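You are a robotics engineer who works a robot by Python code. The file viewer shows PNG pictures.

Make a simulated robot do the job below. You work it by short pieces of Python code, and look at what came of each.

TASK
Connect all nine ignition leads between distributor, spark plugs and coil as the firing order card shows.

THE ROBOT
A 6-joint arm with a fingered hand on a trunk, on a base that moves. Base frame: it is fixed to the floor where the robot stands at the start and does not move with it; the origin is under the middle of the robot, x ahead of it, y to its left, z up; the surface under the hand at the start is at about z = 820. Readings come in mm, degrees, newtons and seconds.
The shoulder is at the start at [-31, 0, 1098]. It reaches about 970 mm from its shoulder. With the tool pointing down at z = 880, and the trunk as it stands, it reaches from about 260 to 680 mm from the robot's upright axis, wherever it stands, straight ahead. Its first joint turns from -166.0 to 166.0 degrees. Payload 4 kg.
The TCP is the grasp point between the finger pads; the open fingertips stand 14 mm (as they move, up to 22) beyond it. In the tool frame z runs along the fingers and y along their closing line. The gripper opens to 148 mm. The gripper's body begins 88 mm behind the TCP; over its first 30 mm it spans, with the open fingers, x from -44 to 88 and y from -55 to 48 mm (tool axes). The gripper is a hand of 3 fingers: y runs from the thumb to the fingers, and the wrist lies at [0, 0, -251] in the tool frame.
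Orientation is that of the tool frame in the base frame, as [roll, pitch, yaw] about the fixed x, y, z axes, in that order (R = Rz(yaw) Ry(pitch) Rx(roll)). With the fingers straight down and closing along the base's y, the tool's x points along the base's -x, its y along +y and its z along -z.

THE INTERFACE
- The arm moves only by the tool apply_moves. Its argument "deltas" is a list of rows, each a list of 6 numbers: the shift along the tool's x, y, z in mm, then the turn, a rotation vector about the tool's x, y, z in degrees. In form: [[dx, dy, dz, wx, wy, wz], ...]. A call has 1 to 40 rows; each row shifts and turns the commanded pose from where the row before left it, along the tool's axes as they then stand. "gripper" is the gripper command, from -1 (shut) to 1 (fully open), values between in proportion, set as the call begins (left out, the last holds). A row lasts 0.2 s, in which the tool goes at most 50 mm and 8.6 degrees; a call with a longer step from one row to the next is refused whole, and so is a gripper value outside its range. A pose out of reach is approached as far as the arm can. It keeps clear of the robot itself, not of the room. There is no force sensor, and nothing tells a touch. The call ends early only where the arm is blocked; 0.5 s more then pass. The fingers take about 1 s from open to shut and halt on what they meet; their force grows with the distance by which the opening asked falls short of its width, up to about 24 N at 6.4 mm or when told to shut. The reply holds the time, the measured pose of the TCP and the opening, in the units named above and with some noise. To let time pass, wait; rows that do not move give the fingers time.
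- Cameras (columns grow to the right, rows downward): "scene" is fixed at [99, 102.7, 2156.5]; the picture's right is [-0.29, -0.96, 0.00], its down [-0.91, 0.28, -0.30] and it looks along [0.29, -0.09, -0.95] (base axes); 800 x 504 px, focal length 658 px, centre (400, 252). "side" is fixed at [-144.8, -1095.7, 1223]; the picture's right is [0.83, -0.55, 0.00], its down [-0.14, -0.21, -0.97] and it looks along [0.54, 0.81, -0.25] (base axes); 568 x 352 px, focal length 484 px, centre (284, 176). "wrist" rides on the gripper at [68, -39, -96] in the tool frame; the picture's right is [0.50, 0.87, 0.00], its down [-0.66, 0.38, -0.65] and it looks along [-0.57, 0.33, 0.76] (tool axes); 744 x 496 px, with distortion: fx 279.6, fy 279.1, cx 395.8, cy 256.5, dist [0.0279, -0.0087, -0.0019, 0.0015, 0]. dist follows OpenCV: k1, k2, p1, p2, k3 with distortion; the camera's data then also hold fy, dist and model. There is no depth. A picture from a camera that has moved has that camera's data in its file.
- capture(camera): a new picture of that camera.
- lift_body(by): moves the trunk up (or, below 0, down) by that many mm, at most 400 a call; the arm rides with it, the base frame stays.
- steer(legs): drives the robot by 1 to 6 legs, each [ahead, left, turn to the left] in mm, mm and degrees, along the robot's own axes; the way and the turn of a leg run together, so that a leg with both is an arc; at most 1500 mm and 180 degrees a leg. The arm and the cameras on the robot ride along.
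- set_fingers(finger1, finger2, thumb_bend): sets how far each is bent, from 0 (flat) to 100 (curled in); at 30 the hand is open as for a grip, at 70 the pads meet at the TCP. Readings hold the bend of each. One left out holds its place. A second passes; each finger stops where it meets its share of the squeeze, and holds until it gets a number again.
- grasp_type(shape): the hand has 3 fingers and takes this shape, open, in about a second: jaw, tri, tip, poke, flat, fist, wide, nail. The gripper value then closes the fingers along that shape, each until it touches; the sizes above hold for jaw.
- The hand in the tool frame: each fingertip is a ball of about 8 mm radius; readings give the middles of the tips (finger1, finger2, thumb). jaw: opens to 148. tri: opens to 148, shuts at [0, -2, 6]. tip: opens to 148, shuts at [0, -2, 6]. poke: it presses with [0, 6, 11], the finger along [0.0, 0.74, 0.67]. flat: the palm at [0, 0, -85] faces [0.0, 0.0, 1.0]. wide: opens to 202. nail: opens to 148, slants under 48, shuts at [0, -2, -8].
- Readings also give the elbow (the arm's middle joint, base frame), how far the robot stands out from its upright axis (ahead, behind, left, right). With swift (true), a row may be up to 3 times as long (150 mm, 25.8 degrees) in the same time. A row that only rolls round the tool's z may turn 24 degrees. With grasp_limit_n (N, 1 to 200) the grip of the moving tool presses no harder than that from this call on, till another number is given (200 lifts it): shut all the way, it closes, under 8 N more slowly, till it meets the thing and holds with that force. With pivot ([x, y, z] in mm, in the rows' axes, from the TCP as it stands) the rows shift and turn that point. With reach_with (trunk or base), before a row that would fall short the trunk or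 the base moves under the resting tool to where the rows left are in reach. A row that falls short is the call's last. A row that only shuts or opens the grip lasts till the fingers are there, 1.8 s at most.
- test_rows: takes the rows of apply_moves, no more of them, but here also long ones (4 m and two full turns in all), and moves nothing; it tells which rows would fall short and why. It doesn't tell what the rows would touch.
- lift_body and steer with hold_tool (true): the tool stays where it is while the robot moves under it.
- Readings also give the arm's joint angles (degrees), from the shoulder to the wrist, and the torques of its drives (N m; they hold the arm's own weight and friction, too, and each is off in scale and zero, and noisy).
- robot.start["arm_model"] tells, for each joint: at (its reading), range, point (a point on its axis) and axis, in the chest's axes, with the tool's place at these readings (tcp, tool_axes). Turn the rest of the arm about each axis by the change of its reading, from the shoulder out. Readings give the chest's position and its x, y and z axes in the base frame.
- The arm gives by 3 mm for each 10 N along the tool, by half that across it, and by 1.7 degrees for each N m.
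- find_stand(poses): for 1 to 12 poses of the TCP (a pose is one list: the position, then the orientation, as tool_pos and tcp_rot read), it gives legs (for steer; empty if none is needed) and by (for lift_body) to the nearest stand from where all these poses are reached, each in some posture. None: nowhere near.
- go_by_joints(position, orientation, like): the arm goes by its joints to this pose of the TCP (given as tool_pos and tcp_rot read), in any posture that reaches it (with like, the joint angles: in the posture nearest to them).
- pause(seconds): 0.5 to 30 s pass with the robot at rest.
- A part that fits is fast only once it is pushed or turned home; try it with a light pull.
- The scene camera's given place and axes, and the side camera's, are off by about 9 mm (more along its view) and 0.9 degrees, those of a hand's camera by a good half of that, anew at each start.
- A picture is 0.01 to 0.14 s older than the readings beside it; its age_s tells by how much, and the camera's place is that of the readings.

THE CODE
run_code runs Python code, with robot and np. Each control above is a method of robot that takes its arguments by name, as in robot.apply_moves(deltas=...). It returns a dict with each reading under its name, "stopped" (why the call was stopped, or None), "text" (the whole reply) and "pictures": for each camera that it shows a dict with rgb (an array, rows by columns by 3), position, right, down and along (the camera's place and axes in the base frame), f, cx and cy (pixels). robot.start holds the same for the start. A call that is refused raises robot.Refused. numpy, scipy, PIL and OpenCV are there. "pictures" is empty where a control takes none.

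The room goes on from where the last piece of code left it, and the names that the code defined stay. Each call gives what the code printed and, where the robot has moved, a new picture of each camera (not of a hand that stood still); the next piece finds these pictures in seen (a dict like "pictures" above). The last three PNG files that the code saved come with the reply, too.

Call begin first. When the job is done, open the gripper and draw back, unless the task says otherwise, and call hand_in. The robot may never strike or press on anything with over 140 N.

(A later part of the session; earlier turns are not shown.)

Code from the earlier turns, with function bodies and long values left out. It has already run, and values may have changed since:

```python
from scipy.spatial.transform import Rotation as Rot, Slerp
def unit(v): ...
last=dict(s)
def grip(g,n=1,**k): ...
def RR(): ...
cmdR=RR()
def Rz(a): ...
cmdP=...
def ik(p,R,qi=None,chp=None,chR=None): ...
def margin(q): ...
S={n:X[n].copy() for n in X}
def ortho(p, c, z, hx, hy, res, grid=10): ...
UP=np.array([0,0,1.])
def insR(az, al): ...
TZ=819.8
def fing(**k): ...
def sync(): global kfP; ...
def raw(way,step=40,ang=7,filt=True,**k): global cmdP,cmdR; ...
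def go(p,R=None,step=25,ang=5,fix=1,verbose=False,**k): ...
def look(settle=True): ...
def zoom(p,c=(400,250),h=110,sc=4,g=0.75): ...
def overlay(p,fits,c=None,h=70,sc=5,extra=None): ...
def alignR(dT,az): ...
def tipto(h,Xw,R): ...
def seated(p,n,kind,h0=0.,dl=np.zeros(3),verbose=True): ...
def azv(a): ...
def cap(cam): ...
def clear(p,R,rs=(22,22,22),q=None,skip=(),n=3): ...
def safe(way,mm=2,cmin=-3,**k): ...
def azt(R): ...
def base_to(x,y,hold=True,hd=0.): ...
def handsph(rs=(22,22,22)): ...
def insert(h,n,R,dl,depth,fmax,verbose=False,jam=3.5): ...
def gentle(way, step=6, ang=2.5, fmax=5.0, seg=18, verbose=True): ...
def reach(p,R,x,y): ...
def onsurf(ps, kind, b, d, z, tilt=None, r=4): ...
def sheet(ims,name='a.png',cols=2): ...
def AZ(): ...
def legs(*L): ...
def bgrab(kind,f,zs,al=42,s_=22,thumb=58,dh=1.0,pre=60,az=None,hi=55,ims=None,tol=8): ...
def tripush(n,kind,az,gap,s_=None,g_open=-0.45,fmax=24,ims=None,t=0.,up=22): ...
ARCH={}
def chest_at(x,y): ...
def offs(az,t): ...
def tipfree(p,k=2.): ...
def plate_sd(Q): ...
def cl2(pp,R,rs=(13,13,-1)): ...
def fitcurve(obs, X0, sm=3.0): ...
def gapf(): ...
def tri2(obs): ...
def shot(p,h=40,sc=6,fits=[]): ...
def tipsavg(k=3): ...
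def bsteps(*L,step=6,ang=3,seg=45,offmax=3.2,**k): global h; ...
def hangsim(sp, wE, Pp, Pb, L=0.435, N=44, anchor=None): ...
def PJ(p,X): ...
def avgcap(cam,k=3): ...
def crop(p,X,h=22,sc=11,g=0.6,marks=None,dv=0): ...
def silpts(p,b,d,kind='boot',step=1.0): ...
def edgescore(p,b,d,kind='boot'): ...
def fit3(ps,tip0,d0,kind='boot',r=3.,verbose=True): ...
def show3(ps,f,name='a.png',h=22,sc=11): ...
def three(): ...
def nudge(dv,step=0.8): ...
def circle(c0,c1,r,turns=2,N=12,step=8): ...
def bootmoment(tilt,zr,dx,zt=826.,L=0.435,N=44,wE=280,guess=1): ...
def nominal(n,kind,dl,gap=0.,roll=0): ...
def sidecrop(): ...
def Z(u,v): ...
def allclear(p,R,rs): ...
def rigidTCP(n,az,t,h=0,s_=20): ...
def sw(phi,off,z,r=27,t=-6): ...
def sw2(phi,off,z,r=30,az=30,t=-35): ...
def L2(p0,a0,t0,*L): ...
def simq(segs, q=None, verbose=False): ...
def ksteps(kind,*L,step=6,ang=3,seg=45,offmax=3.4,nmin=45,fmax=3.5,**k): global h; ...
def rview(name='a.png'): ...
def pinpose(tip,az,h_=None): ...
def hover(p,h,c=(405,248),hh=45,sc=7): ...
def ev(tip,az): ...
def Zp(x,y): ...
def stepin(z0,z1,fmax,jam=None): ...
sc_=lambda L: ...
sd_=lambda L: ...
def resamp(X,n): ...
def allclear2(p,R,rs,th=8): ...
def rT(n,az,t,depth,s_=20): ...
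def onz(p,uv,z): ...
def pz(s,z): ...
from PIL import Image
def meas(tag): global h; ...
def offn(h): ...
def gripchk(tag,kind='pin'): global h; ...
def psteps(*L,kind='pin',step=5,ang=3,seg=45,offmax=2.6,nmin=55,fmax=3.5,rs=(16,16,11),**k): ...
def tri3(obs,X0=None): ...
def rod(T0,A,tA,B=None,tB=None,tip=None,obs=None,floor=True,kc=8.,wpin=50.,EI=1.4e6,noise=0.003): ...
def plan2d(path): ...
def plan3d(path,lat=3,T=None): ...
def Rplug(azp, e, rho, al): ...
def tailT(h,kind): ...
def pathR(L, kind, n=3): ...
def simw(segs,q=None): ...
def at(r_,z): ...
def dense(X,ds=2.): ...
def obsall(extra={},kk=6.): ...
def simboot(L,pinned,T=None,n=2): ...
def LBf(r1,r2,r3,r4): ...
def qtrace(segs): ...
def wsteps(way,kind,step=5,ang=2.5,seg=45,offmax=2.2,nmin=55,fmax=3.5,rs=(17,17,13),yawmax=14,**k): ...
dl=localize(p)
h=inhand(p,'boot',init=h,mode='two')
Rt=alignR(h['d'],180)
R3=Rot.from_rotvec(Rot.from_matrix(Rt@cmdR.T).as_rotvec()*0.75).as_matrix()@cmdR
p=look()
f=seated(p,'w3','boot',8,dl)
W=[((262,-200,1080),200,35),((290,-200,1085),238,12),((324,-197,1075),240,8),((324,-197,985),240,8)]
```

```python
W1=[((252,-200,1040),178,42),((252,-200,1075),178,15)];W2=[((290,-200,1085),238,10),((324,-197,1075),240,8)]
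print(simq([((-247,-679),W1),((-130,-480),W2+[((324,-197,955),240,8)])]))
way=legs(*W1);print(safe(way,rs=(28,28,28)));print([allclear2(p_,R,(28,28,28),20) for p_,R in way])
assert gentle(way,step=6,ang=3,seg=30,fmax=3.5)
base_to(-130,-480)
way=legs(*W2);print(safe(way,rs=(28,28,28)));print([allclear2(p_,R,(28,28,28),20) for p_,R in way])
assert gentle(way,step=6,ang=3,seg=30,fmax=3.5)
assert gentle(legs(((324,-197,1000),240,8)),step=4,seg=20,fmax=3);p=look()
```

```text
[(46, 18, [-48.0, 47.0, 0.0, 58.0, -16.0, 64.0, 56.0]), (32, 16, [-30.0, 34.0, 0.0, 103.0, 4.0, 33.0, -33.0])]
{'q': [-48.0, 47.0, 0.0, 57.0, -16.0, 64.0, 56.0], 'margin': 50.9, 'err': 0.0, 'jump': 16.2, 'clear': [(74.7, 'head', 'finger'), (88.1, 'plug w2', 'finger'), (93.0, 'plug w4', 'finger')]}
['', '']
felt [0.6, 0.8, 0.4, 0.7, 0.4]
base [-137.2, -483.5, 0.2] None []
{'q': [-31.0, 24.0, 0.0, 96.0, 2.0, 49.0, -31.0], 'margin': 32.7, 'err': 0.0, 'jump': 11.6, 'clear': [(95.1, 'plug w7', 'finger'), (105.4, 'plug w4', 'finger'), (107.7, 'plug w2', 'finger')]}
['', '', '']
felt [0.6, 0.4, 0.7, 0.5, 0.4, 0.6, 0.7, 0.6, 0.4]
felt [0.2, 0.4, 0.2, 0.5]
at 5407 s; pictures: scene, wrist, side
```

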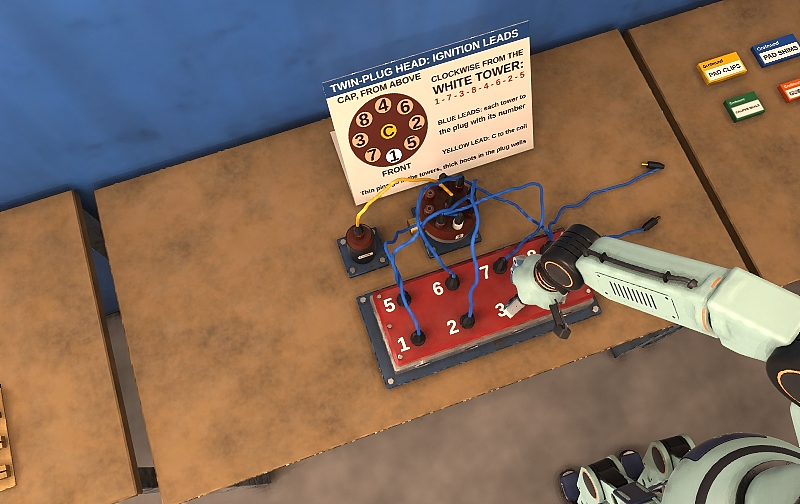

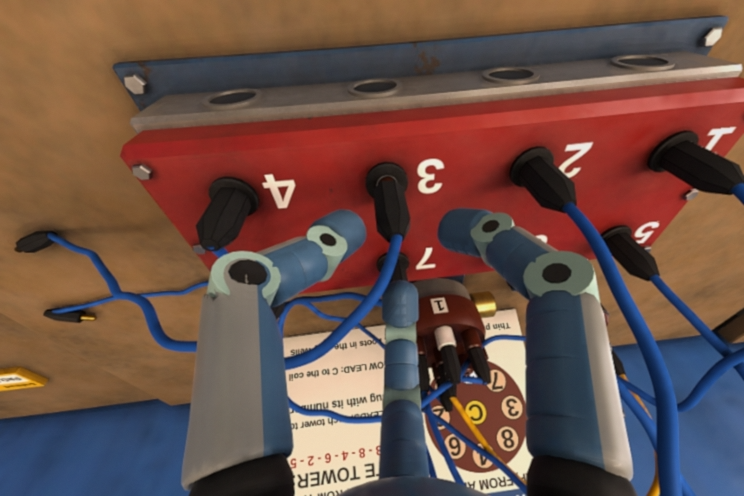

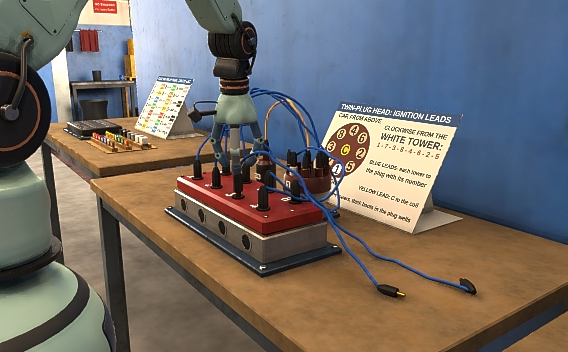

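```python
ims=[];f=tripush('w3','boot',240,9.0,ims=ims,t=8,fmax=21);sheet(ims,'a.png',2)
```

```text
w3 gap 6.3 dir [-0.14  0.   -0.99] 107 181
closed [ 0.17 -0.48 -3.59] [[12.6, 6.2, 6.4], [-13.8, 8.0, 5.9], [-0.1, -15.0, 4.7]]
1:-1.0 2:2.4 3:1.8 4:1.9 5:3.1 6:5.0 7:5.4 8:7.5 9:8.1 10:9.5 11:9.1 12:10.2 13:10.3 14:7.8 15:8.4 16:8.1 17:8.1 18:8.5 19:9.9 20:11.3 [-0.1   0.95 11.28] lat [-1.32 -1.06  0.  ] [[11.8, 7.8, 4.4], [-12.6, 8.3, 6.0], [-0.1, -13.8, 4.0]]
w3 gap 1.6 dir [ 0.06  0.03 -1.  ] 71 148
at 5432 s; pictures: scene, wrist, side, a.png
```

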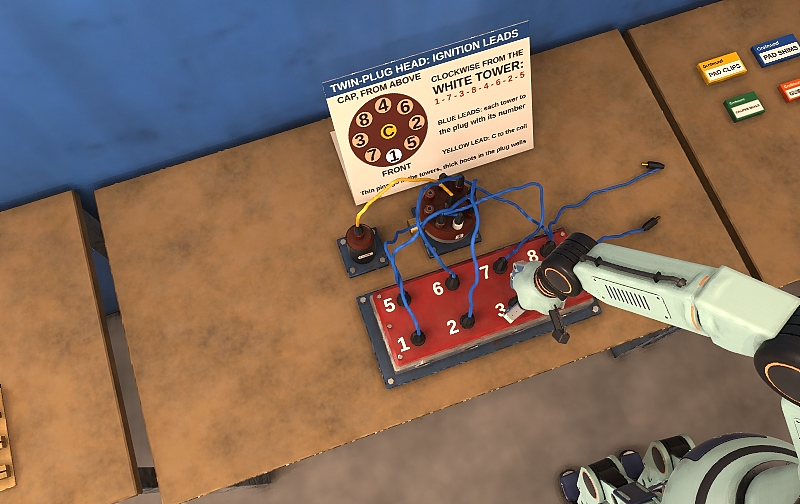

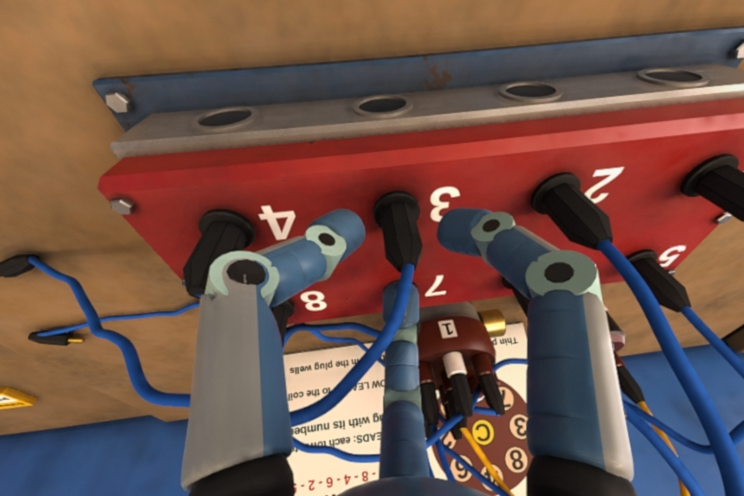

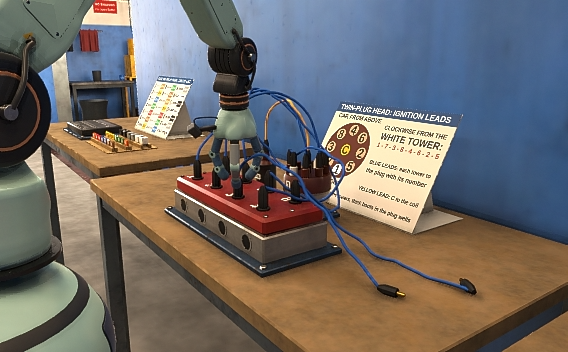

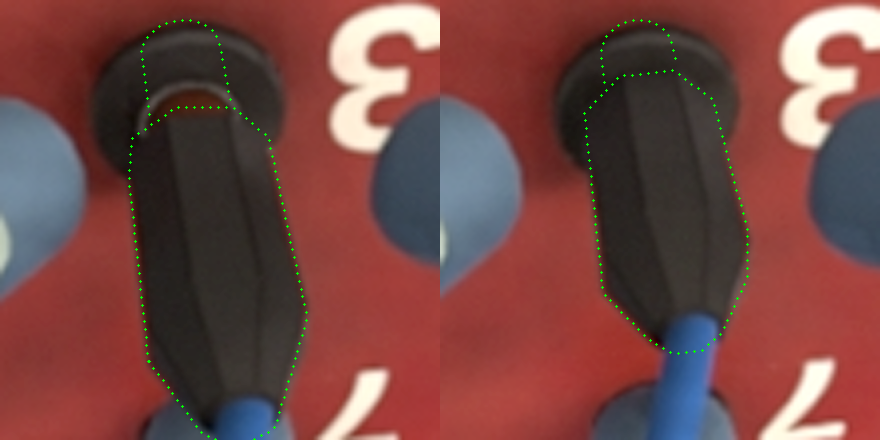

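```python
ims=[];f=tripush('w3','boot',240,1.5,ims=ims,t=8,fmax=21);sheet(ims,'a.png',2)
```

```text
w3 gap 1.1 dir [ 0.06  0.03 -1.  ] 81 162
closed [-1.22 -1.24 -3.35] [[12.8, 7.0, 4.9], [-12.3, 7.4, 4.6], [-0.6, -14.6, 4.8]]
1:-2.8 2:0.3 3:-0.8 4:0.8 5:3.5 6:4.9 7:6.7 8:8.6 9:12.0 10:11.8 11:12.5 12:12.8 13:16.2 14:20.2 15:18.5 [-0.88 -0.67 18.45] lat [-1.87 -1.32  0.  ] [[12.7, 8.5, 3.7], [-11.3, 8.4, 5.1], [0.6, -13.9, 4.1]]
w3 gap 1.1 dir [ 0.04  0.02 -1.  ] 78 148
at 5451 s; pictures: scene, wrist, side, a.png
```

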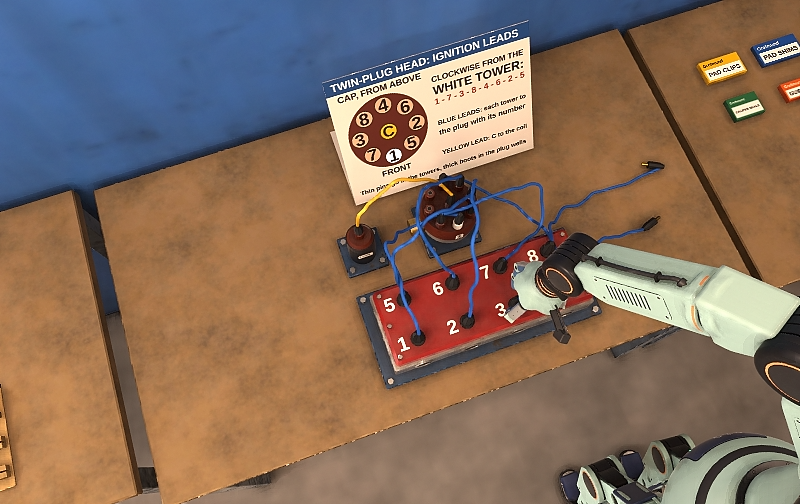

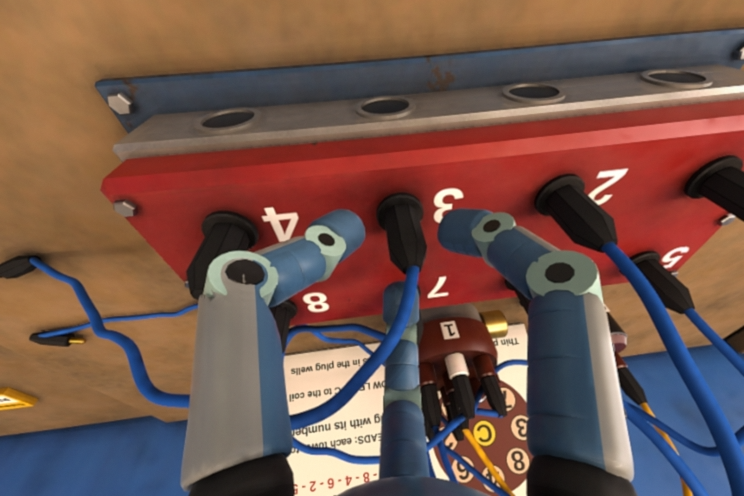

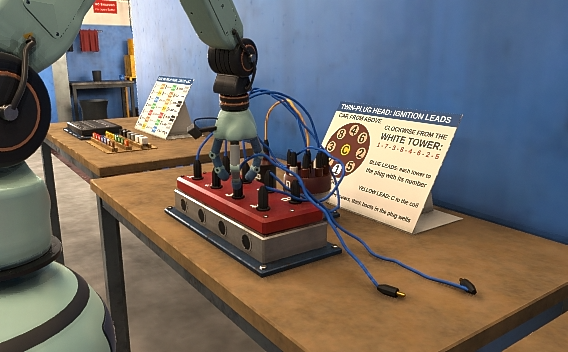

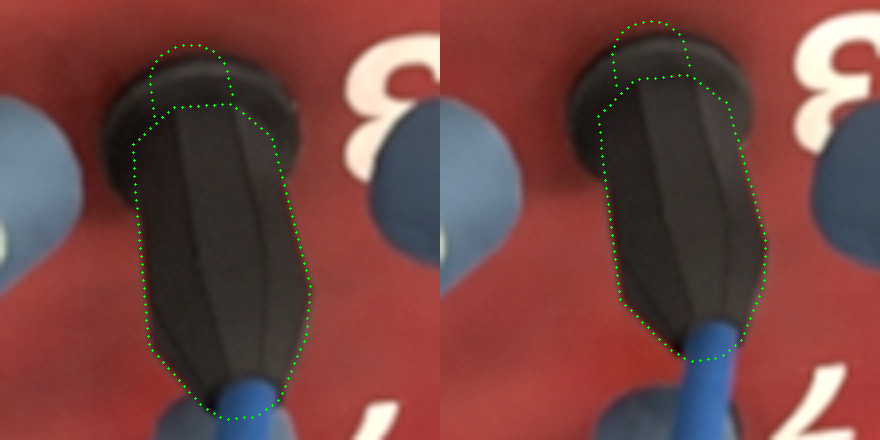

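```python
assert gentle(legs(((324,-197,1070),240,8)),step=6,seg=25,fmax=3)
way=legs(((330,-330,1130),220,0),((430,-540,1010),200,0));print(safe(way,rs=(28,28,28)))
for w in way: go(*w,step=15,ang=5,fix=0)
go(cmdP,None,fix=1); pA=look()
Image.fromarray(ortho(pA,(490,-570),TZ+8,120,110,0.25,20)).save('a.png')
```

```text
felt [0.6, 0.3, 0.2, 0.3, 0.3]
{'q': [6.0, 36.0, 0.0, 86.0, 1.0, 54.0, -26.0], 'margin': 49.6, 'err': 0.0, 'jump': 2.1, 'clear': [(88.3, 'plug w3', 'finger'), (98.5, 'plug w4', 'finger'), (100.0, 'plug w7', 'finger')]}
at 5465 s; pictures: scene, wrist, side, a.png
```

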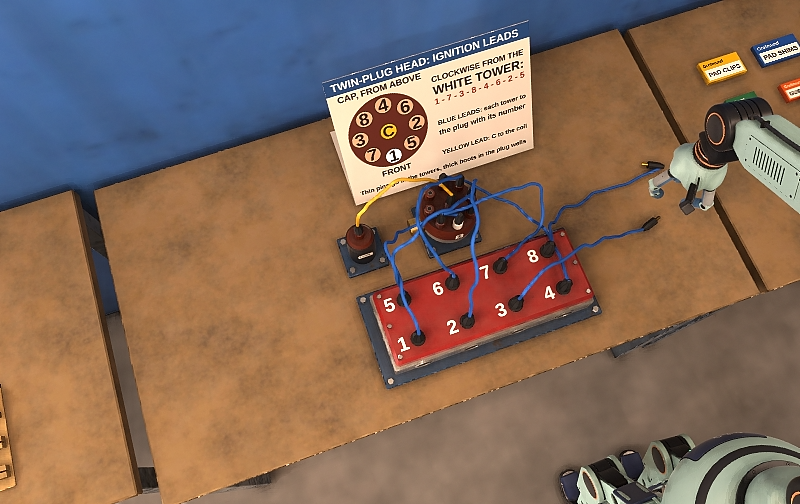

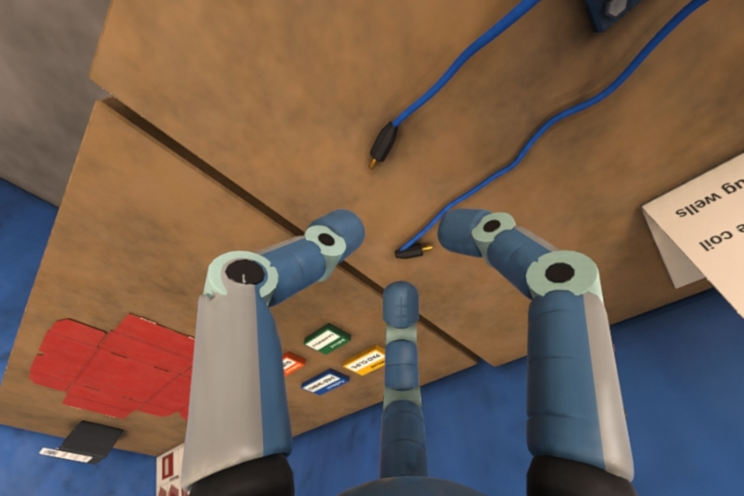

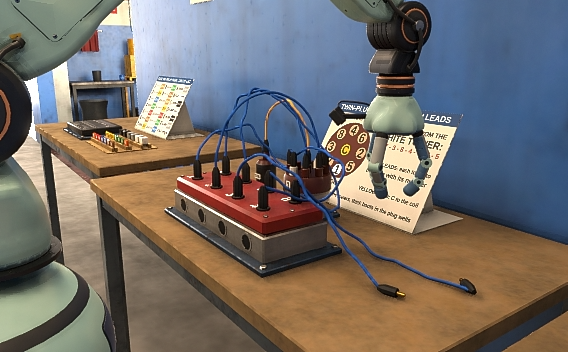

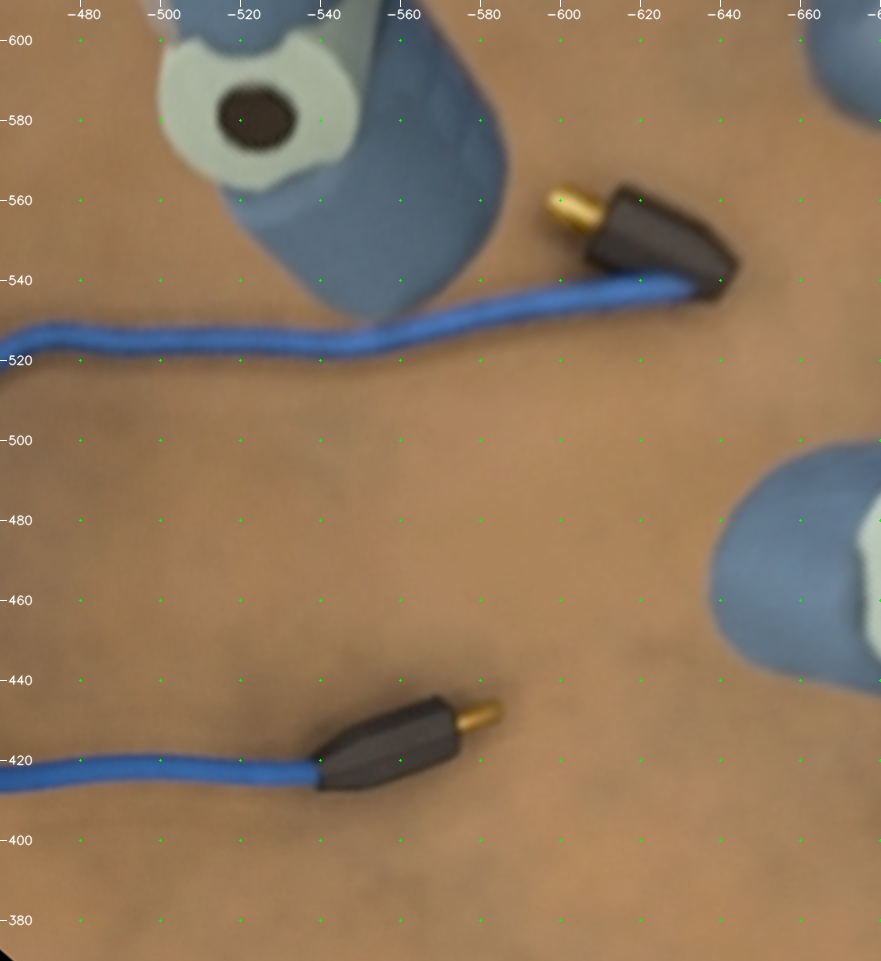

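```python
def gpose(G,az,t): R=insR(az,t);return np.array(G,float)-R@np.array([0,6.,8.5]),R   # G: the fingers' mid point
def archmin(p,R,rs=(16,16,13)):
    H=handsph(rs);Q=p+H[:,:3]@R.T;r=H[:,3];nm=['f1']*14+['f2']*14+['th']*14+['palm']*4+['cam']*2
    w=p-251*R[:,2];Q=np.vstack([Q]+[p-R[:,2]*s for s in (160,190,220,251)]);r=np.r_[r,36,36,40,50];nm+=['wrist']*4;out=[]
    for k,X in ARCH.items():
        A,B=X[:-1],X[1:];D_=B-A;t=np.clip(((Q[:,None]-A)*D_).sum(-1)/(D_*D_).sum(-1),0,1);d=np.linalg.norm(Q[:,None]-(A+t[...,None]*D_),axis=-1).min(1)-r-2.7;i=np.argmin(d);out.append((int(round(d[i])),k,nm[i]))
    return sorted(out)[0]
for G in ((600,-300,1050),(615,-220,1040),(618,-160,1035),(612,-110,1030),(590,-75,1020),(565,-80,1005),(550,-94,992),(550,-94,975)):
    row=[]
    for az,t in ((20,10),(40,20),(50,30),(62,40),(68,46),(80,46),(90,30)):
        p_,R=gpose(G,az,t);m_=max(((reach(p_,R,-12,y) or [-1])[0],y) for y in (-200,-50,100,200));c=clear(p_,R,(16,16,13),n=1)[0];a=archmin(p_,R)
        row.append('%d/%d: %s%s%s c%d m%d@%d'%(az,t,*a,c[0],*m_))
    print(G,' | '.join(row))
```

```text
(600, -300, 1050) 20/10: 777f2 c108 m22@-50 | 40/20: 747f2 c83 m22@-200 | 50/30: 747f2 c67 m16@-200 | 62/40: 737f2 c59 m23@-50 | 68/46: 737f2 c57 m28@-50 | 80/46: 632th c65 m46@100 | 90/30: 652th c77 m54@-50
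(615, -220, 1040) 20/10: 462f2 c50 m25@-50 | 40/20: 442f2 c51 m17@-200 | 50/30: 442f2 c46 m8@-50 | 62/40: 412f2 c39 m18@-50 | 68/46: 382f2 c37 m25@100 | 80/46: 352f2 c35 m42@100 | 90/30: 446th c38 m53@100
(618, -160, 1035) 20/10: 316f2 c31 m19@-50 | 40/20: 306f2 c31 m18@-50 | 50/30: 296f2 c31 m6@-50 | 62/40: 296f2 c27 m15@100 | 68/46: 286f2 c24 m25@100 | 80/46: 286f2 c22 m43@200 | 90/30: 312f2 c24 m53@100
(612, -110, 1030) 20/10: 14Yf2 c28 m25@100 | 40/20: 11Yf2 c31 m21@-50 | 50/30: 11Yf2 c33 m11@-50 | 62/40: 9Yf2 c32 m21@100 | 68/46: 7Yf2 c30 m27@200 | 80/46: 0Yf2 c32 m43@200 | 90/30: 8Yf2 c30 m55@200
(590, -75, 1020) 20/10: 4Yf2 c38 m27@200 | 40/20: 3Yf2 c41 m28@100 | 50/30: 9Yf2 c43 m23@100 | 62/40: 13Yf2 c45 m29@200 | 68/46: 13Yf2 c43 m33@200 | 80/46: 1Yf2 c50 m46@200 | 90/30: -10Yf2 c52 m58@200
(565, -80, 1005) 20/10: -66f1 c29 m34@200 | 40/20: -9Yf2 c31 m35@100 | 50/30: -7Yf2 c34 m31@100 | 62/40: -7Yf2 c35 m35@200 | 68/46: -9Yf2 c34 m38@200 | 80/46: -25Yf2 c31 m50@200 | 90/30: -26Ypalm c28 m63@200
(550, -94, 992) 20/10: -9Yf2 c7 m35@200 | 40/20: -20Yf2 c14 m39@100 | 50/30: -21Yf2 c16 m35@100 | 62/40: -9Yf2 c14 m39@200 | 68/46: -8Yf2 c13 m41@200 | 80/46: -20Ypalm c10 m51@200 | 90/30: -32Ypalm c4 m63@200
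(550, -94, 975) 20/10: -19Yf2 c-1 m35@200 | 40/20: -23Yf2 c10 m38@100 | 50/30: -8Yf2 c7 m36@200 | 62/40: 6Yf2 c4 m40@200 | 68/46: 6Yf2 c2 m42@200 | 80/46: -16Ypalm c2 m49@200 | 90/30: -29Ypalm c1 m63@200
at 5465 s; pictures: none, as the robot has not moved
```

```python
for az,t in ((62,50),(66,50),(66,55),(70,55),(62,55),(66,60)):
    print(az,t,[(archmin(*gpose(G,az,t)),clear(*gpose(G,az,t),(16,16,13),n=1)[0][:2]) for G in ((575,-76,995),(550,-94,992),(550,-94,972))],reach(*gpose((550,-94,985),az,t),-12,200)[0],reach(*gpose((600,-90,1010),az,t),-12,200))
CAR=[((432,-545,828),-23,-45),((450,-500,950),-10,-35),((500,-420,1050),5,-15),((570,-350,1075),30,10),((600,-300,1065),42,20),((612,-220,1045),62,38),((616,-160,1035),68,48),((612,-112,1022),68,50),((590,-78,1005),66,50),((570,-80,995),66,50),((550,-94,992),66,50)]
A3=S['w3']+[0,0,44];T=None;capo=('cap',np.vstack([np.c_[S['TC'][0]+r_*np.cos(np.linspace(0,6.28,60)),S['TC'][1]+r_*np.sin(np.linspace(0,6.28,60)),np.full(60,z_)] for r_,z_ in [(10,925),(20,925),(30,925),(40,925),(50,925),(50,915),(50,905),(50,895)]]),14.,10.)
OBS=obsall()+[capo]
for a,b in zip(CAR[:-1],CAR[1:]):
    for u in np.linspace(0,1,7)[1:]:
        G=np.array(a[0])*(1-u)+np.array(b[0])*u;az=a[1]*(1-u)+b[1]*u;t=a[2]*(1-u)+b[2]*u;B=G-insR(az,t)@np.array([0,-.74,.67])*16
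        if T is None: T=np.array([unit(UP*np.cos(v)+azv(-70)*np.sin(v)) for v in np.r_[np.linspace(0.1,2.4,7),np.full(7,2.4),np.linspace(2.3,1.6,6)]])
        X,T,kA,_,inf=rod(T,A3,UP,B=B,obs=OBS,noise=0.001)
    print(b[0],'cable leaves az %.0f el %.0f'%(np.degrees(np.arctan2(-T[-1][1],-T[-1][0]))%360,-np.degrees(np.arcsin(T[-1][2]))),'F',inf['F'].round(0),'mid',X[[6,10,14,17]].round(0).astype(int).tolist(),[k for k,v in inf.items() if k not in('F','err') and np.linalg.norm(v)>3])
```

```text
62 50 [((16, 'Y', 'f2'), (32.7, 'card')), ((-1, 'Y', 'f2'), (14.8, 'plug T7')), ((14, 'Y', 'f2'), (-1.2, 'towers'))] 33 (20, [9.0, 73.0, 0.0, 27.0, -46.0, 95.0, 113.0])
66 50 [((10, 'Y', 'f2'), (35.3, 'towers')), ((-4, 'Y', 'f2'), (13.8, 'plug T7')), ((11, 'Y', 'f2'), (-1.2, 'towers'))] 37 (27, [9.0, 67.0, 0.0, 39.0, -47.0, 88.0, 115.0])
66 55 [((14, 'Y', 'f2'), (30.6, 'card')), ((0, 'Y', 'f2'), (14.1, 'plug T7')), ((14, '1', 'f2'), (-2.9, 'towers'))] 34 (24, [8.0, 70.0, 0.0, 36.0, -51.0, 91.0, 115.0])
70 55 [((8, 'Y', 'f2'), (34.0, 'towers')), ((-3, 'Y', 'f2'), (13.2, 'plug T7')), ((11, 'Y', 'palm'), (-2.9, 'towers'))] 38 (30, [7.0, 65.0, 0.0, 45.0, -53.0, 85.0, 117.0])
62 55 [((21, 'Y', 'f2'), (26.3, 'card')), ((4, 'Y', 'f2'), (15.0, 'plug T7')), ((15, '1', 'f2'), (-2.9, 'towers'))] 29 (16, [8.0, 78.0, 0.0, 20.0, -51.0, 99.0, 111.0])
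66 60 [((18, 'Y', 'f2'), (24.6, 'card')), ((4, 'Y', 'f2'), (14.3, 'plug T7')), ((14, '1', 'f2'), (-4.6, 'towers'))] 30 (21, [7.0, 73.0, 0.0, 33.0, -56.0, 94.0, 116.0])
(450, -500, 950) cable leaves az 148 el -31 F [  24.  -65. -138.] mid [[290, -293, 1003], [293, -360, 949], [337, -425, 914], [386, -466, 922]] []
(500, -420, 1050) cable leaves az 191 el -55 F [  56.  -77. -133.] mid [[302, -296, 1011], [325, -368, 971], [394, -416, 969], [447, -426, 1006]] []
(570, -350, 1075) cable leaves az 212 el -60 F [  83.  -55. -123.] mid [[350, -295, 1014], [403, -354, 982], [483, -378, 990], [531, -371, 1032]] []
(600, -300, 1065) cable leaves az 220 el -59 F [  90.  -36. -125.] mid [[370, -287, 1014], [434, -334, 980], [518, -341, 984], [565, -326, 1025]] []
(612, -220, 1045) cable leaves az 235 el -56 F [  94.   -8. -130.] mid [[390, -274, 1012], [461, -302, 973], [543, -284, 972], [587, -253, 1009]] []
(616, -160, 1035) cable leaves az 243 el -54 F [  91.   12. -131.] mid [[405, -257, 1011], [481, -269, 971], [558, -234, 966], [596, -195, 1000]] []
(612, -112, 1022) cable leaves az 258 el -45 F [ 107.    0. -126.] mid [[415, -242, 1012], [492, -246, 975], [566, -205, 965], [599, -158, 994]] ['plugs']
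(590, -78, 1005) cable leaves az 267 el -39 F [  94.    6. -134.] mid [[418, -237, 1012], [495, -236, 974], [561, -185, 960], [585, -129, 982]] ['plugs']
(570, -80, 995) cable leaves az 267 el -46 F [  88.   33. -142.] mid [[414, -244, 1007], [485, -240, 959], [544, -182, 941], [565, -127, 967]] ['plugs']
(550, -94, 992) cable leaves az 286 el -45 F [ 158.   45. -142.] mid [[411, -251, 1005], [482, -253, 958], [542, -197, 939], [559, -141, 964]] ['plugs']
at 5465 s; pictures: none, as the robot has not moved
```

```python
f=onsurf(pA,'pin',[428.5,-572,827.3],azv(289),TZ,0,r=3)
ims=[];g=bgrab('pin',f,TZ,al=78,s_=13,dh=1.3,pre=62,thumb=45,az=289,hi=50,ims=ims)
tail=g['b']-g['d']*36;P0=cmdP.copy();R0=cmdR.copy();a0=np.degrees(np.arctan2(g['d'][1],g['d'][0]))%360
way=[(P0+[0,0,4],R0)]+[(tail+Rz(a)@(P0-tail)+[0,0,z],Rz(a)@R0) for a,z in ((16,4),(32,4),(339-a0,4),(339-a0,0.3))];print(safe(way,rs=(16,16,54),cmin=-3))
for w in way: go(*w,step=2,ang=3,fix=0)
print(gapf());fing(finger1=58,finger2=58);go(cmdP+[0,0,60],None,step=6,fix=0);go(cmdP+[-20,15,10],None,fix=1);pA=look()
ims.append(ortho(pA,(440,-550),TZ+8,60,60,0.22,20));sheet(ims,'a.png',2)
```

```text
fit [ 428.49 -571.98  827.19] [ 0.33 -0.94 -0.01] az -70.8 tilt -0.4 roll 1 78 87 0.21
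bend [62.0, 62.0, 45.0] tips [[19.8, 11.2, 4.7], [-20.0, 11.6, 5.2], [-0.5, -53.5, 6.2]]
{'q': [4.0, 51.0, 0.0, 92.0, -22.0, 31.0, -94.0], 'margin': 54.0, 'err': 0.0, 'jump': 5.5, 'clear': [(3.0, 'table', 'finger'), (139.0, 'head', 'finger'), (178.1, 'plug w8', 'wrist')]}
fit [ 429.22 -571.31  826.86] [ 0.34 -0.94 -0.01] az -70.0 tilt -0.9 roll -4 105 158 0.17
down False [-0.18  1.57  4.91] left 0.0
bend [63.0, 66.0, 45.0] tips [[16.9, 7.1, 8.5], [-11.4, 4.6, 9.5], [-0.5, -53.5, 6.2]]
gap 28.4 height [ 6.56  6.11 21.41]
{'q': [5.0, 50.0, 0.0, 94.0, -8.0, 20.0, -156.0], 'margin': 15.6, 'err': 0.0, 'jump': 12.8, 'clear': [(1.1, 'table', 'finger'), (115.6, 'head', 'finger'), (178.1, 'plug w8', 'wrist')]}
26.44730610100015
bend [57.0, 62.0, 45.0] tips [[29.1, 12.4, 7.6], [-19.5, 13.3, 6.4], [-0.5, -53.5, 6.2]]
at 5493 s; pictures: scene, wrist, side, a.png
```

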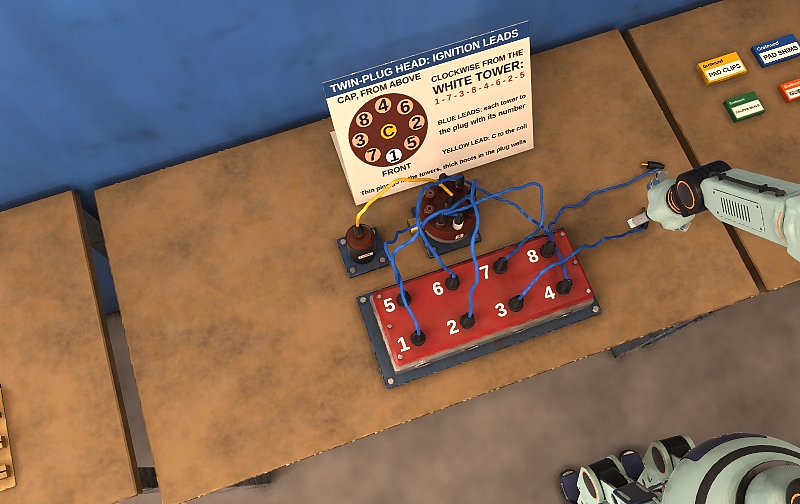

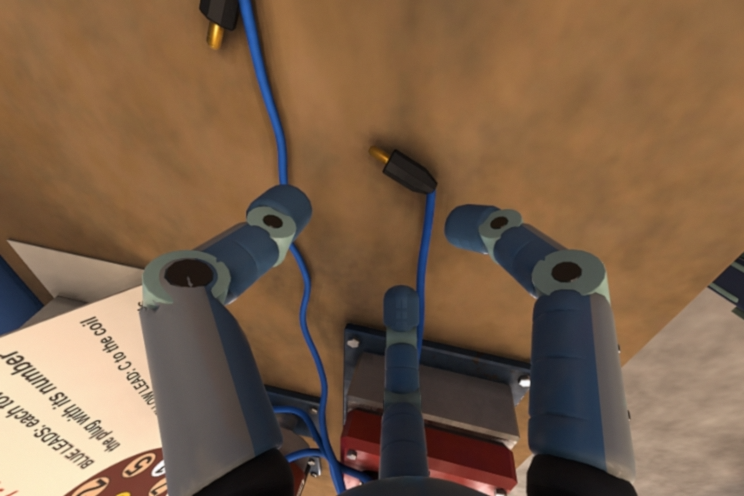

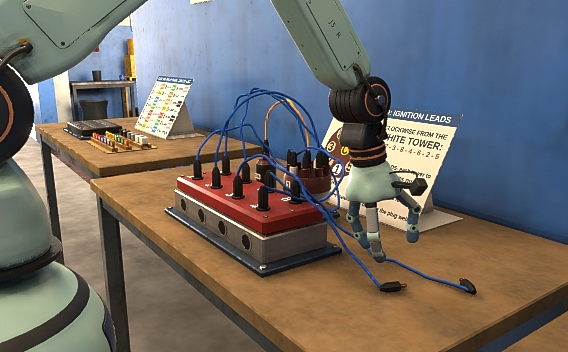

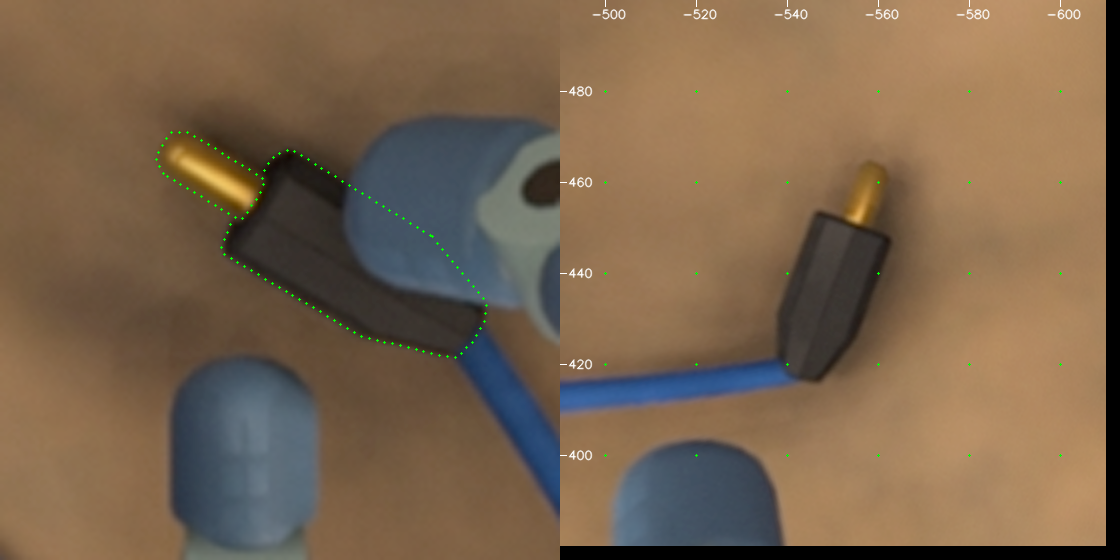

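```python
f3=onsurf(pA,'pin',[451,-555,827.3],azv(-19),TZ,0,r=2);G0=f3['b']-f3['d']*20
def gway(L,n=3):
    out=[]
    for a,b in zip(L[:-1],L[1:]):
        for u in np.arange(1,n+1)/n: out.append(gpose(np.array(a[0])*(1-u)+np.array(b[0])*u,a[1]*(1-u)+b[1]*u,a[2]*(1-u)+b[2]*u))
    return out
CAR=[(G0,-19,-45),((445,-515,930),-12,-38),((495,-430,1050),3,-18),((560,-360,1090),28,6),((595,-300,1095),45,22),((610,-220,1090),66,40),((616,-160,1080),72,48),((616,-112,1060),70,50),((606,-86,1025),68,50),((588,-76,1002),66,50),((568,-80,995),65,50),((550,-94,992),64,50),((550,-94,970),64,50)]
wC=gway(CAR);pre=L2(cmdP,AZ(),azt(cmdR)[1],((400,-540,1020),300,0),((400,-540,1030),60,-10))
print([(np.round(c[0]).astype(int).tolist(),archmin(*gpose(*c))[:2],round(clear(*gpose(*c),(16,16,13),n=1)[0][0])) for c in CAR[2:]])
for b1 in ((-60,-230),(-30,-200),(-12,-150)):
  for b2 in ((-12,-100),(-12,0)):
    print(b1,b2,simw([((-137,-483),pre),(b1,L2((400,-540,1030),60,-10,(G0+[0,0,80],-19,-45))+[gpose(*CAR[0])]+wC[:9]),(b2,wC[9:15]),((-12,170),wC[15:])])[1:])
```

```text
fit [ 451.   -554.37  826.78] [ 0.94 -0.34 -0.01] az -20.0 tilt -0.7 roll -12 123 134 0.18
[([495, -430, 1050], (122, '7'), 142), ([560, -360, 1090], (106, '7'), 174), ([595, -300, 1095], (104, '7'), 112), ([610, -220, 1090], (60, '2'), 73), ([616, -160, 1080], (54, '2'), 56), ([616, -112, 1060], (20, 'Y'), 40), ([606, -86, 1025], (15, 'Y'), 28), ([588, -76, 1002], (21, 'Y'), 29), ([568, -80, 995], (5, 'Y'), 30), ([550, -94, 992], (-3, 'Y'), 14), ([550, -94, 970], (13, '1'), -2)]
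(-60, -230) (-12, -100) [(8, 54, [10, 47, 0, 50, -3, 84, 142]), (15, 8, [-3, 58, 0, 39, -36, 98, 118]), (-81, 8, [17, 68, 0, 20, -41, 92, 96])]
(-60, -230) (-12, 0) [(8, 54, [10, 47, 0, 50, -3, 84, 142]), (-87, 13, [23, 65, 0, 15, -13, 103, 116]), (-83, 24, [17, 69, 0, 18, -41, 93, 95])]
(-30, -200) (-12, -100) [(15, 45, [13, 42, 0, 60, -3, 79, 139]), (15, 8, [-3, 58, 0, 39, -36, 98, 118]), (-81, 8, [17, 68, 0, 20, -41, 92, 96])]
(-30, -200) (-12, 0) [(15, 45, [13, 42, 0, 60, -3, 79, 139]), (-87, 13, [23, 65, 0, 15, -13, 103, 116]), (-83, 24, [17, 69, 0, 18, -41, 93, 95])]
(-12, -150) (-12, -100) [(25, 38, [18, 41, 0, 61, -3, 78, 134]), (15, 8, [-3, 58, 0, 39, -36, 98, 118]), (-81, 8, [17, 68, 0, 20, -41, 92, 96])]
(-12, -150) (-12, 0) [(25, 38, [18, 41, 0, 61, -3, 78, 134]), (-87, 13, [23, 65, 0, 15, -13, 103, 116]), (-83, 24, [17, 69, 0, 18, -41, 93, 95])]
at 5493 s; pictures: none, as the robot has not moved
```

```python
def along(way,b,q0):
    c1,cR_=chest_at(*b);q=np.array(q0,float);m=99;q6=99;j=0
    q,e=ik(*way[0],q,c1,cR_)
    if e>1: return -99,0,0,q
    for (p,R),(p1,R1) in zip(way[:-1],way[1:]):
        w=Rot.from_matrix(R.T@R1).as_rotvec()
        for u in (.33,.67,1):
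            q2,e=ik(p+(p1-p)*u,R@Rot.from_rotvec(w*u).as_matrix(),q,c1,cR_);j=max(j,np.abs(q2-q).max());q=q2;m=min(m,margin(q)-(99 if e>1 else 0));q6=min(q6,abs(q[5]))
    return round(m),round(q6),round(j),q.round().astype(int).tolist()
w0=[gpose(G0+[0,0,80],-19,-45),gpose(*CAR[0])]+wC[:6]
for b in ((-12,-100),(-12,-150),(-12,-220),(-80,-100),(-80,-180),(-140,-150),(-12,0)): print('pick',b,along(w0,b,[30,55,0,95,100,20,70]))
for k in range(2,12):
    print(np.round(CAR[k][0]),[(y,along(wC[3*k-1:3*k+3],(-12,y),[10,50,0,50,-30,90,120])[0]) for y in (-200,-100,-30,40,110,180)])
```

```text
pick (-12, -100) (35, 25, 11, [38, 30, 0, 90, 21, 44, 126])
pick (-12, -150) (25, 21, 13, [34, 26, 0, 97, 20, 40, 130])
pick (-12, -220) (12, 17, 18, [27, 22, 0, 105, 18, 36, 137])
pick (-80, -100) (36, 22, 12, [34, 38, 0, 75, 17, 50, 134])
pick (-80, -180) (17, 18, 18, [27, 32, 0, 86, 16, 43, 140])
pick (-140, -150) (26, 17, 16, [27, 43, 0, 67, 14, 52, 143])
pick (-12, 0) (51, 30, 8, [46, 41, 0, 72, 20, 54, 121])
[ 495 -430 1050] [(-200, 32), (-100, 34), (-30, 27), (40, -79), (110, -92), (180, -99)]
[ 560 -360 1090] [(-200, 18), (-100, 16), (-30, -89), (40, -99), (110, -99), (180, -99)]
[ 595 -300 1095] [(-200, 8), (-100, 15), (-30, -99), (40, -99), (110, -99), (180, -99)]
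[ 610 -220 1090] [(-200, -101), (-100, 13), (-30, 19), (40, 22), (110, 20), (180, -99)]
[ 616 -160 1080] [(-200, -99), (-100, 3), (-30, 13), (40, 19), (110, 23), (180, 26)]
[ 616 -112 1060] [(-200, -99), (-100, 0), (-30, 13), (40, 19), (110, 23), (180, 26)]
[ 606  -86 1025] [(-200, -99), (-100, -8), (-30, 13), (40, 19), (110, 24), (180, 27)]
[ 588  -76 1002] [(-200, -99), (-100, 8), (-30, 16), (40, 22), (110, 26), (180, 29)]
[568 -80 995] [(-200, -99), (-100, 13), (-30, 19), (40, 25), (110, 29), (180, 32)]
[550 -94 992] [(-200, 4), (-100, 17), (-30, 23), (40, 27), (110, 31), (180, 34)]
at 5493 s; pictures: none, as the robot has not moved
```

```python
way=legs(((400,-540,1020),300,0),((400,-520,1040),70,-5));print(safe(way,rs=(30,30,55)))
for w in way: go(*w,step=18,ang=7,fix=0)
fing(finger1=61,finger2=61,thumb_bend=58)
print(simq([((-14,-100),[(G0+[-10,5,150],-19,-25),(G0+[-8,3,62],-19,-45)])]))
base_to(-14,-100)
way=legs((G0+[-10,5,150],-19,-25),(G0+[8,-3,62],-19,-45));print(safe(way,rs=(26,26,31)))
for w in way: go(*w,step=12,ang=4,fix=0)
go(cmdP,None,fix=1);pB=look();f3=onsurf([pA,pB],'pin',f3['b'],f3['d'],TZ,0,r=2);print(last['joint angles'])
sheet([overlay(pB,f3,h=55,sc=5),overlay(pA,f3,h=55,sc=5)],'a.png',2)
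```

```text
{'q': [6.0, 28.0, 0.0, 94.0, 7.0, 53.0, 100.0], 'margin': 21.9, 'err': 0.0, 'jump': 7.5, 'clear': [(88.2, 'table', 'finger'), (121.7, 'head', 'finger'), (163.5, 'plug w8', 'finger')]}
bend [61.0, 61.0, 57.0] tips [[21.6, 11.8, 6.0], [-20.2, 11.3, 6.4], [-0.3, -31.5, 6.3]]
[(39, 51, [54.0, 48.0, 0.0, 108.0, 124.0, 32.0, 28.0])]
base [-6.6, -97.3, -0.2] None []
{'q': [53.0, 49.0, 0.0, 105.0, 122.0, 31.0, 31.0], 'margin': 41.8, 'err': 0.0, 'jump': 26.6, 'clear': [(47.8, 'table', 'finger'), (121.7, 'head', 'finger'), (151.5, 'plug w4', 'wrist')]}
fit [ 450.91 -554.53  827.22] [ 0.94 -0.34 -0.01] az -19.8 tilt -0.8 roll 6 167 267 0.22
[53.4, 49.6, 0.0, 105.2, 121.5, 31.3, 30.6]
at 5525 s; pictures: scene, wrist, side, a.png
```

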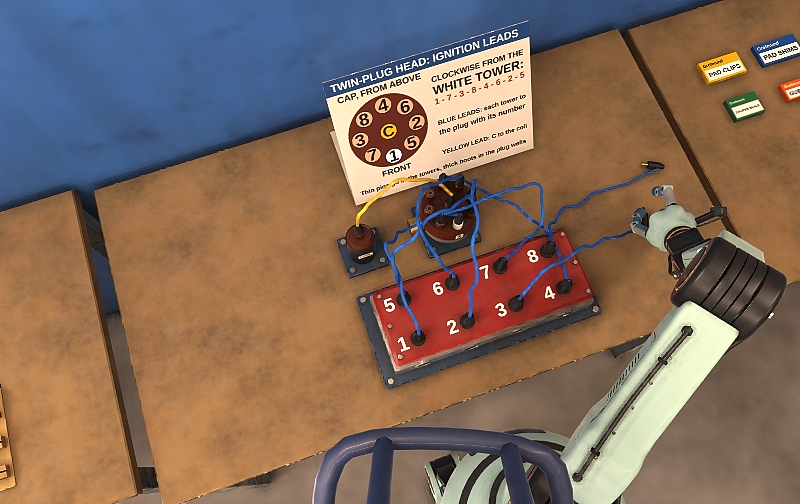

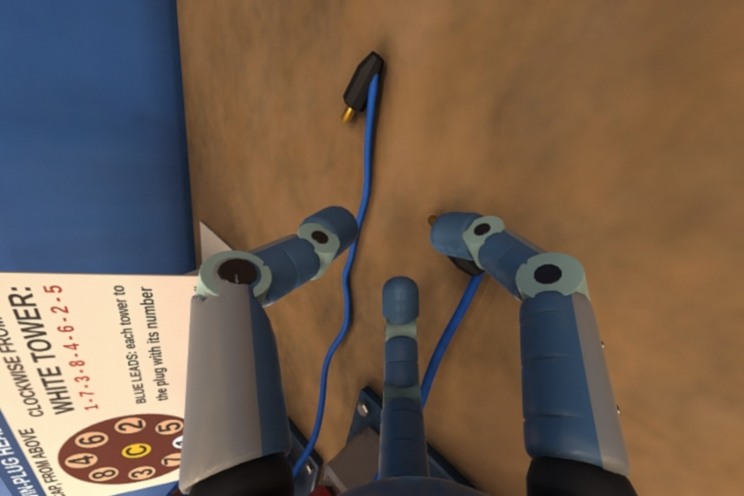

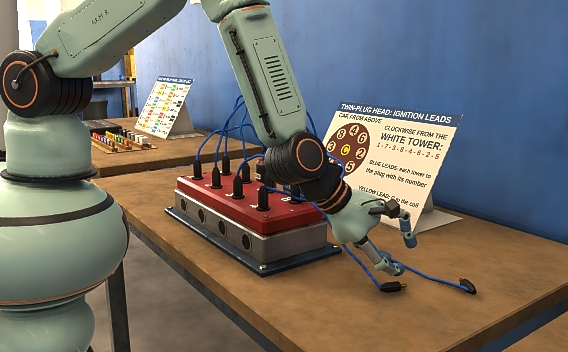

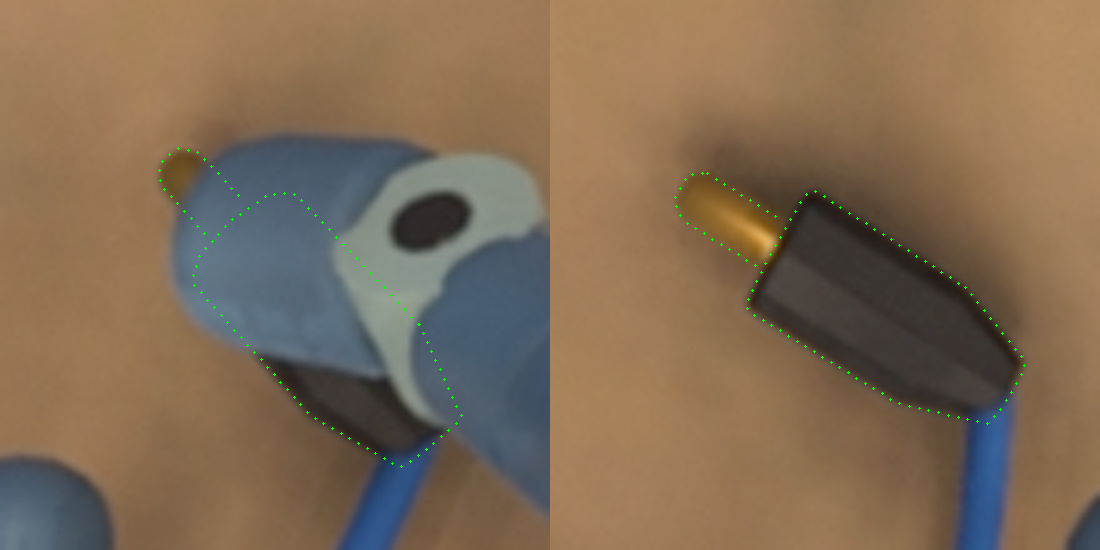

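```python
ims=[];g=bgrab('pin',f3,TZ,al=48,s_=20,dh=1.2,pre=61,az=-20,ims=ims,hi=40)
h=dict(b=cmdR.T@(g['b']-cmdP),F=cmdR.T@g['F']);p=gripchk('closed')
go(cmdP+[0,0,7],None,step=1.5,fix=0);p=gripchk('up');print(last['fingertips'])
ims.append(hover(p,h,c=(400,245),hh=70,sc=4));sheet(ims,'a.png',2)
```

```text
bend [61.0, 61.0, 57.0] tips [[21.6, 11.8, 6.0], [-20.2, 11.3, 6.4], [-0.3, -31.5, 6.3]]
{'q': [52.0, 54.0, 0.0, 103.0, 125.0, 29.0, 28.0], 'margin': 39.2, 'err': 0.0, 'jump': 3.5, 'clear': [(1.4, 'table', 'finger'), (103.1, 'head', 'finger'), (136.8, 'plug w4', 'wrist')]}
fit [ 451.67 -554.45  826.77] [ 0.94 -0.34 -0.01] az -20.0 tilt -0.6 roll 1 116 151 0.14
down False [-2.    0.85  3.78] left 0.0
bend [63.0, 63.0, 57.0] tips [[17.5, 10.4, 8.5], [-16.4, 9.2, 9.4], [-0.3, -31.5, 6.3]]
gap 33.9 height [ 5.77  5.9  35.44]
closed [ 436. -549.  839.] az -20 t -42 al 62.0 yaw 0.2 s 16.1 offn 0.8 n 68 gap 33.9 th -31.5
up [ 435. -548.  846.] az -20 t -42 al 63.1 yaw 5.8 s 15.6 offn 0.5 n 84 gap 35.1 th -31.5
[[18.3, 12.2, 10.4], [-16.8, 11.8, 10.7], [-0.3, -31.5, 6.3]]
at 5537 s; pictures: scene, wrist, side, a.png
```

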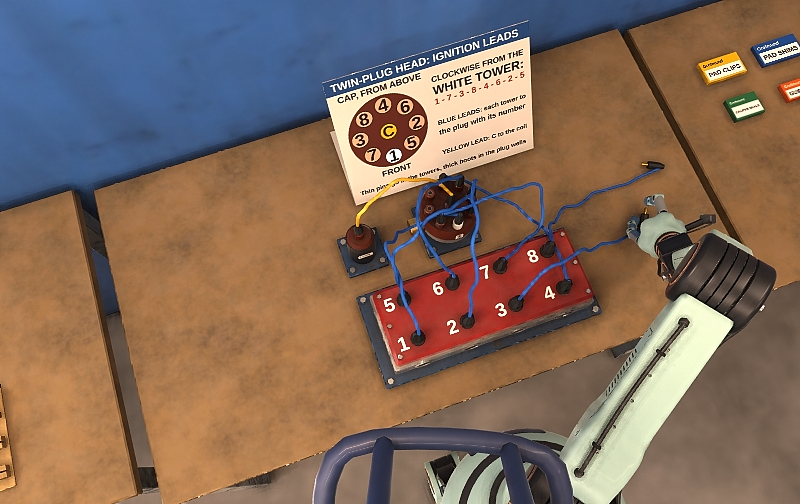

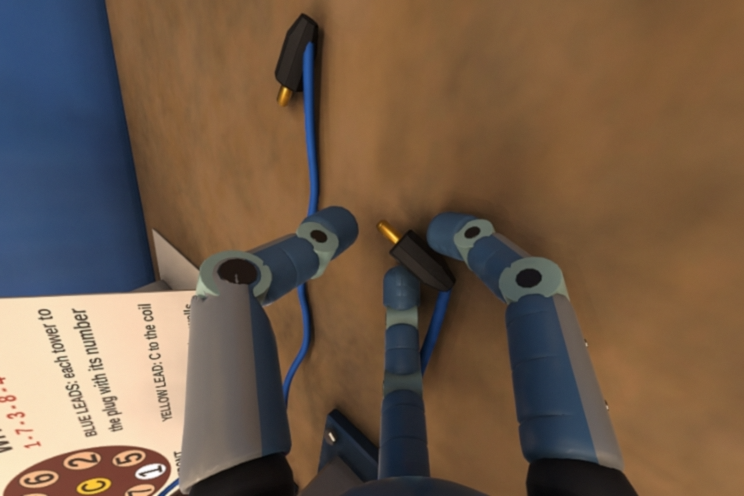

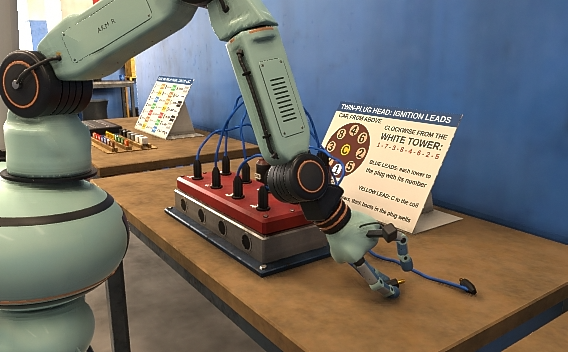

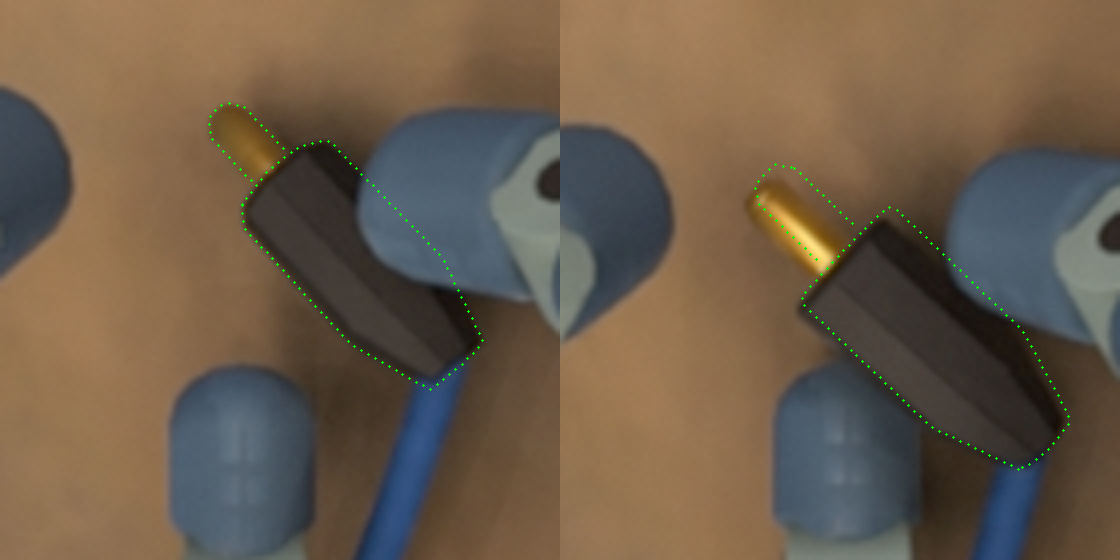

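```python
p2=cap('side');fing(finger1=60,finger2=60);go(cmdP+[0,0,25],None,step=3,fix=1);pB=look();p3=cap('side')
f3=onsurf(pB,'pin',g['b'],g['d'],TZ,None,r=4);sheet([zoom(p2,(385,275),32,8),zoom(p3,(385,275),32,8),overlay(pB,f3,h=52,sc=5)],'a.png',3)
```

```text
bend [60.0, 59.0, 57.0] tips [[22.4, 13.2, 6.8], [-24.1, 13.7, 6.1], [-0.3, -31.5, 6.3]]
fit [ 442.   -554.76  823.32] [ 0.68 -0.71 -0.16] az -46.3 tilt -9.4 roll -22 91 141 0.24
at 5542 s; pictures: scene, wrist, side, a.png
```

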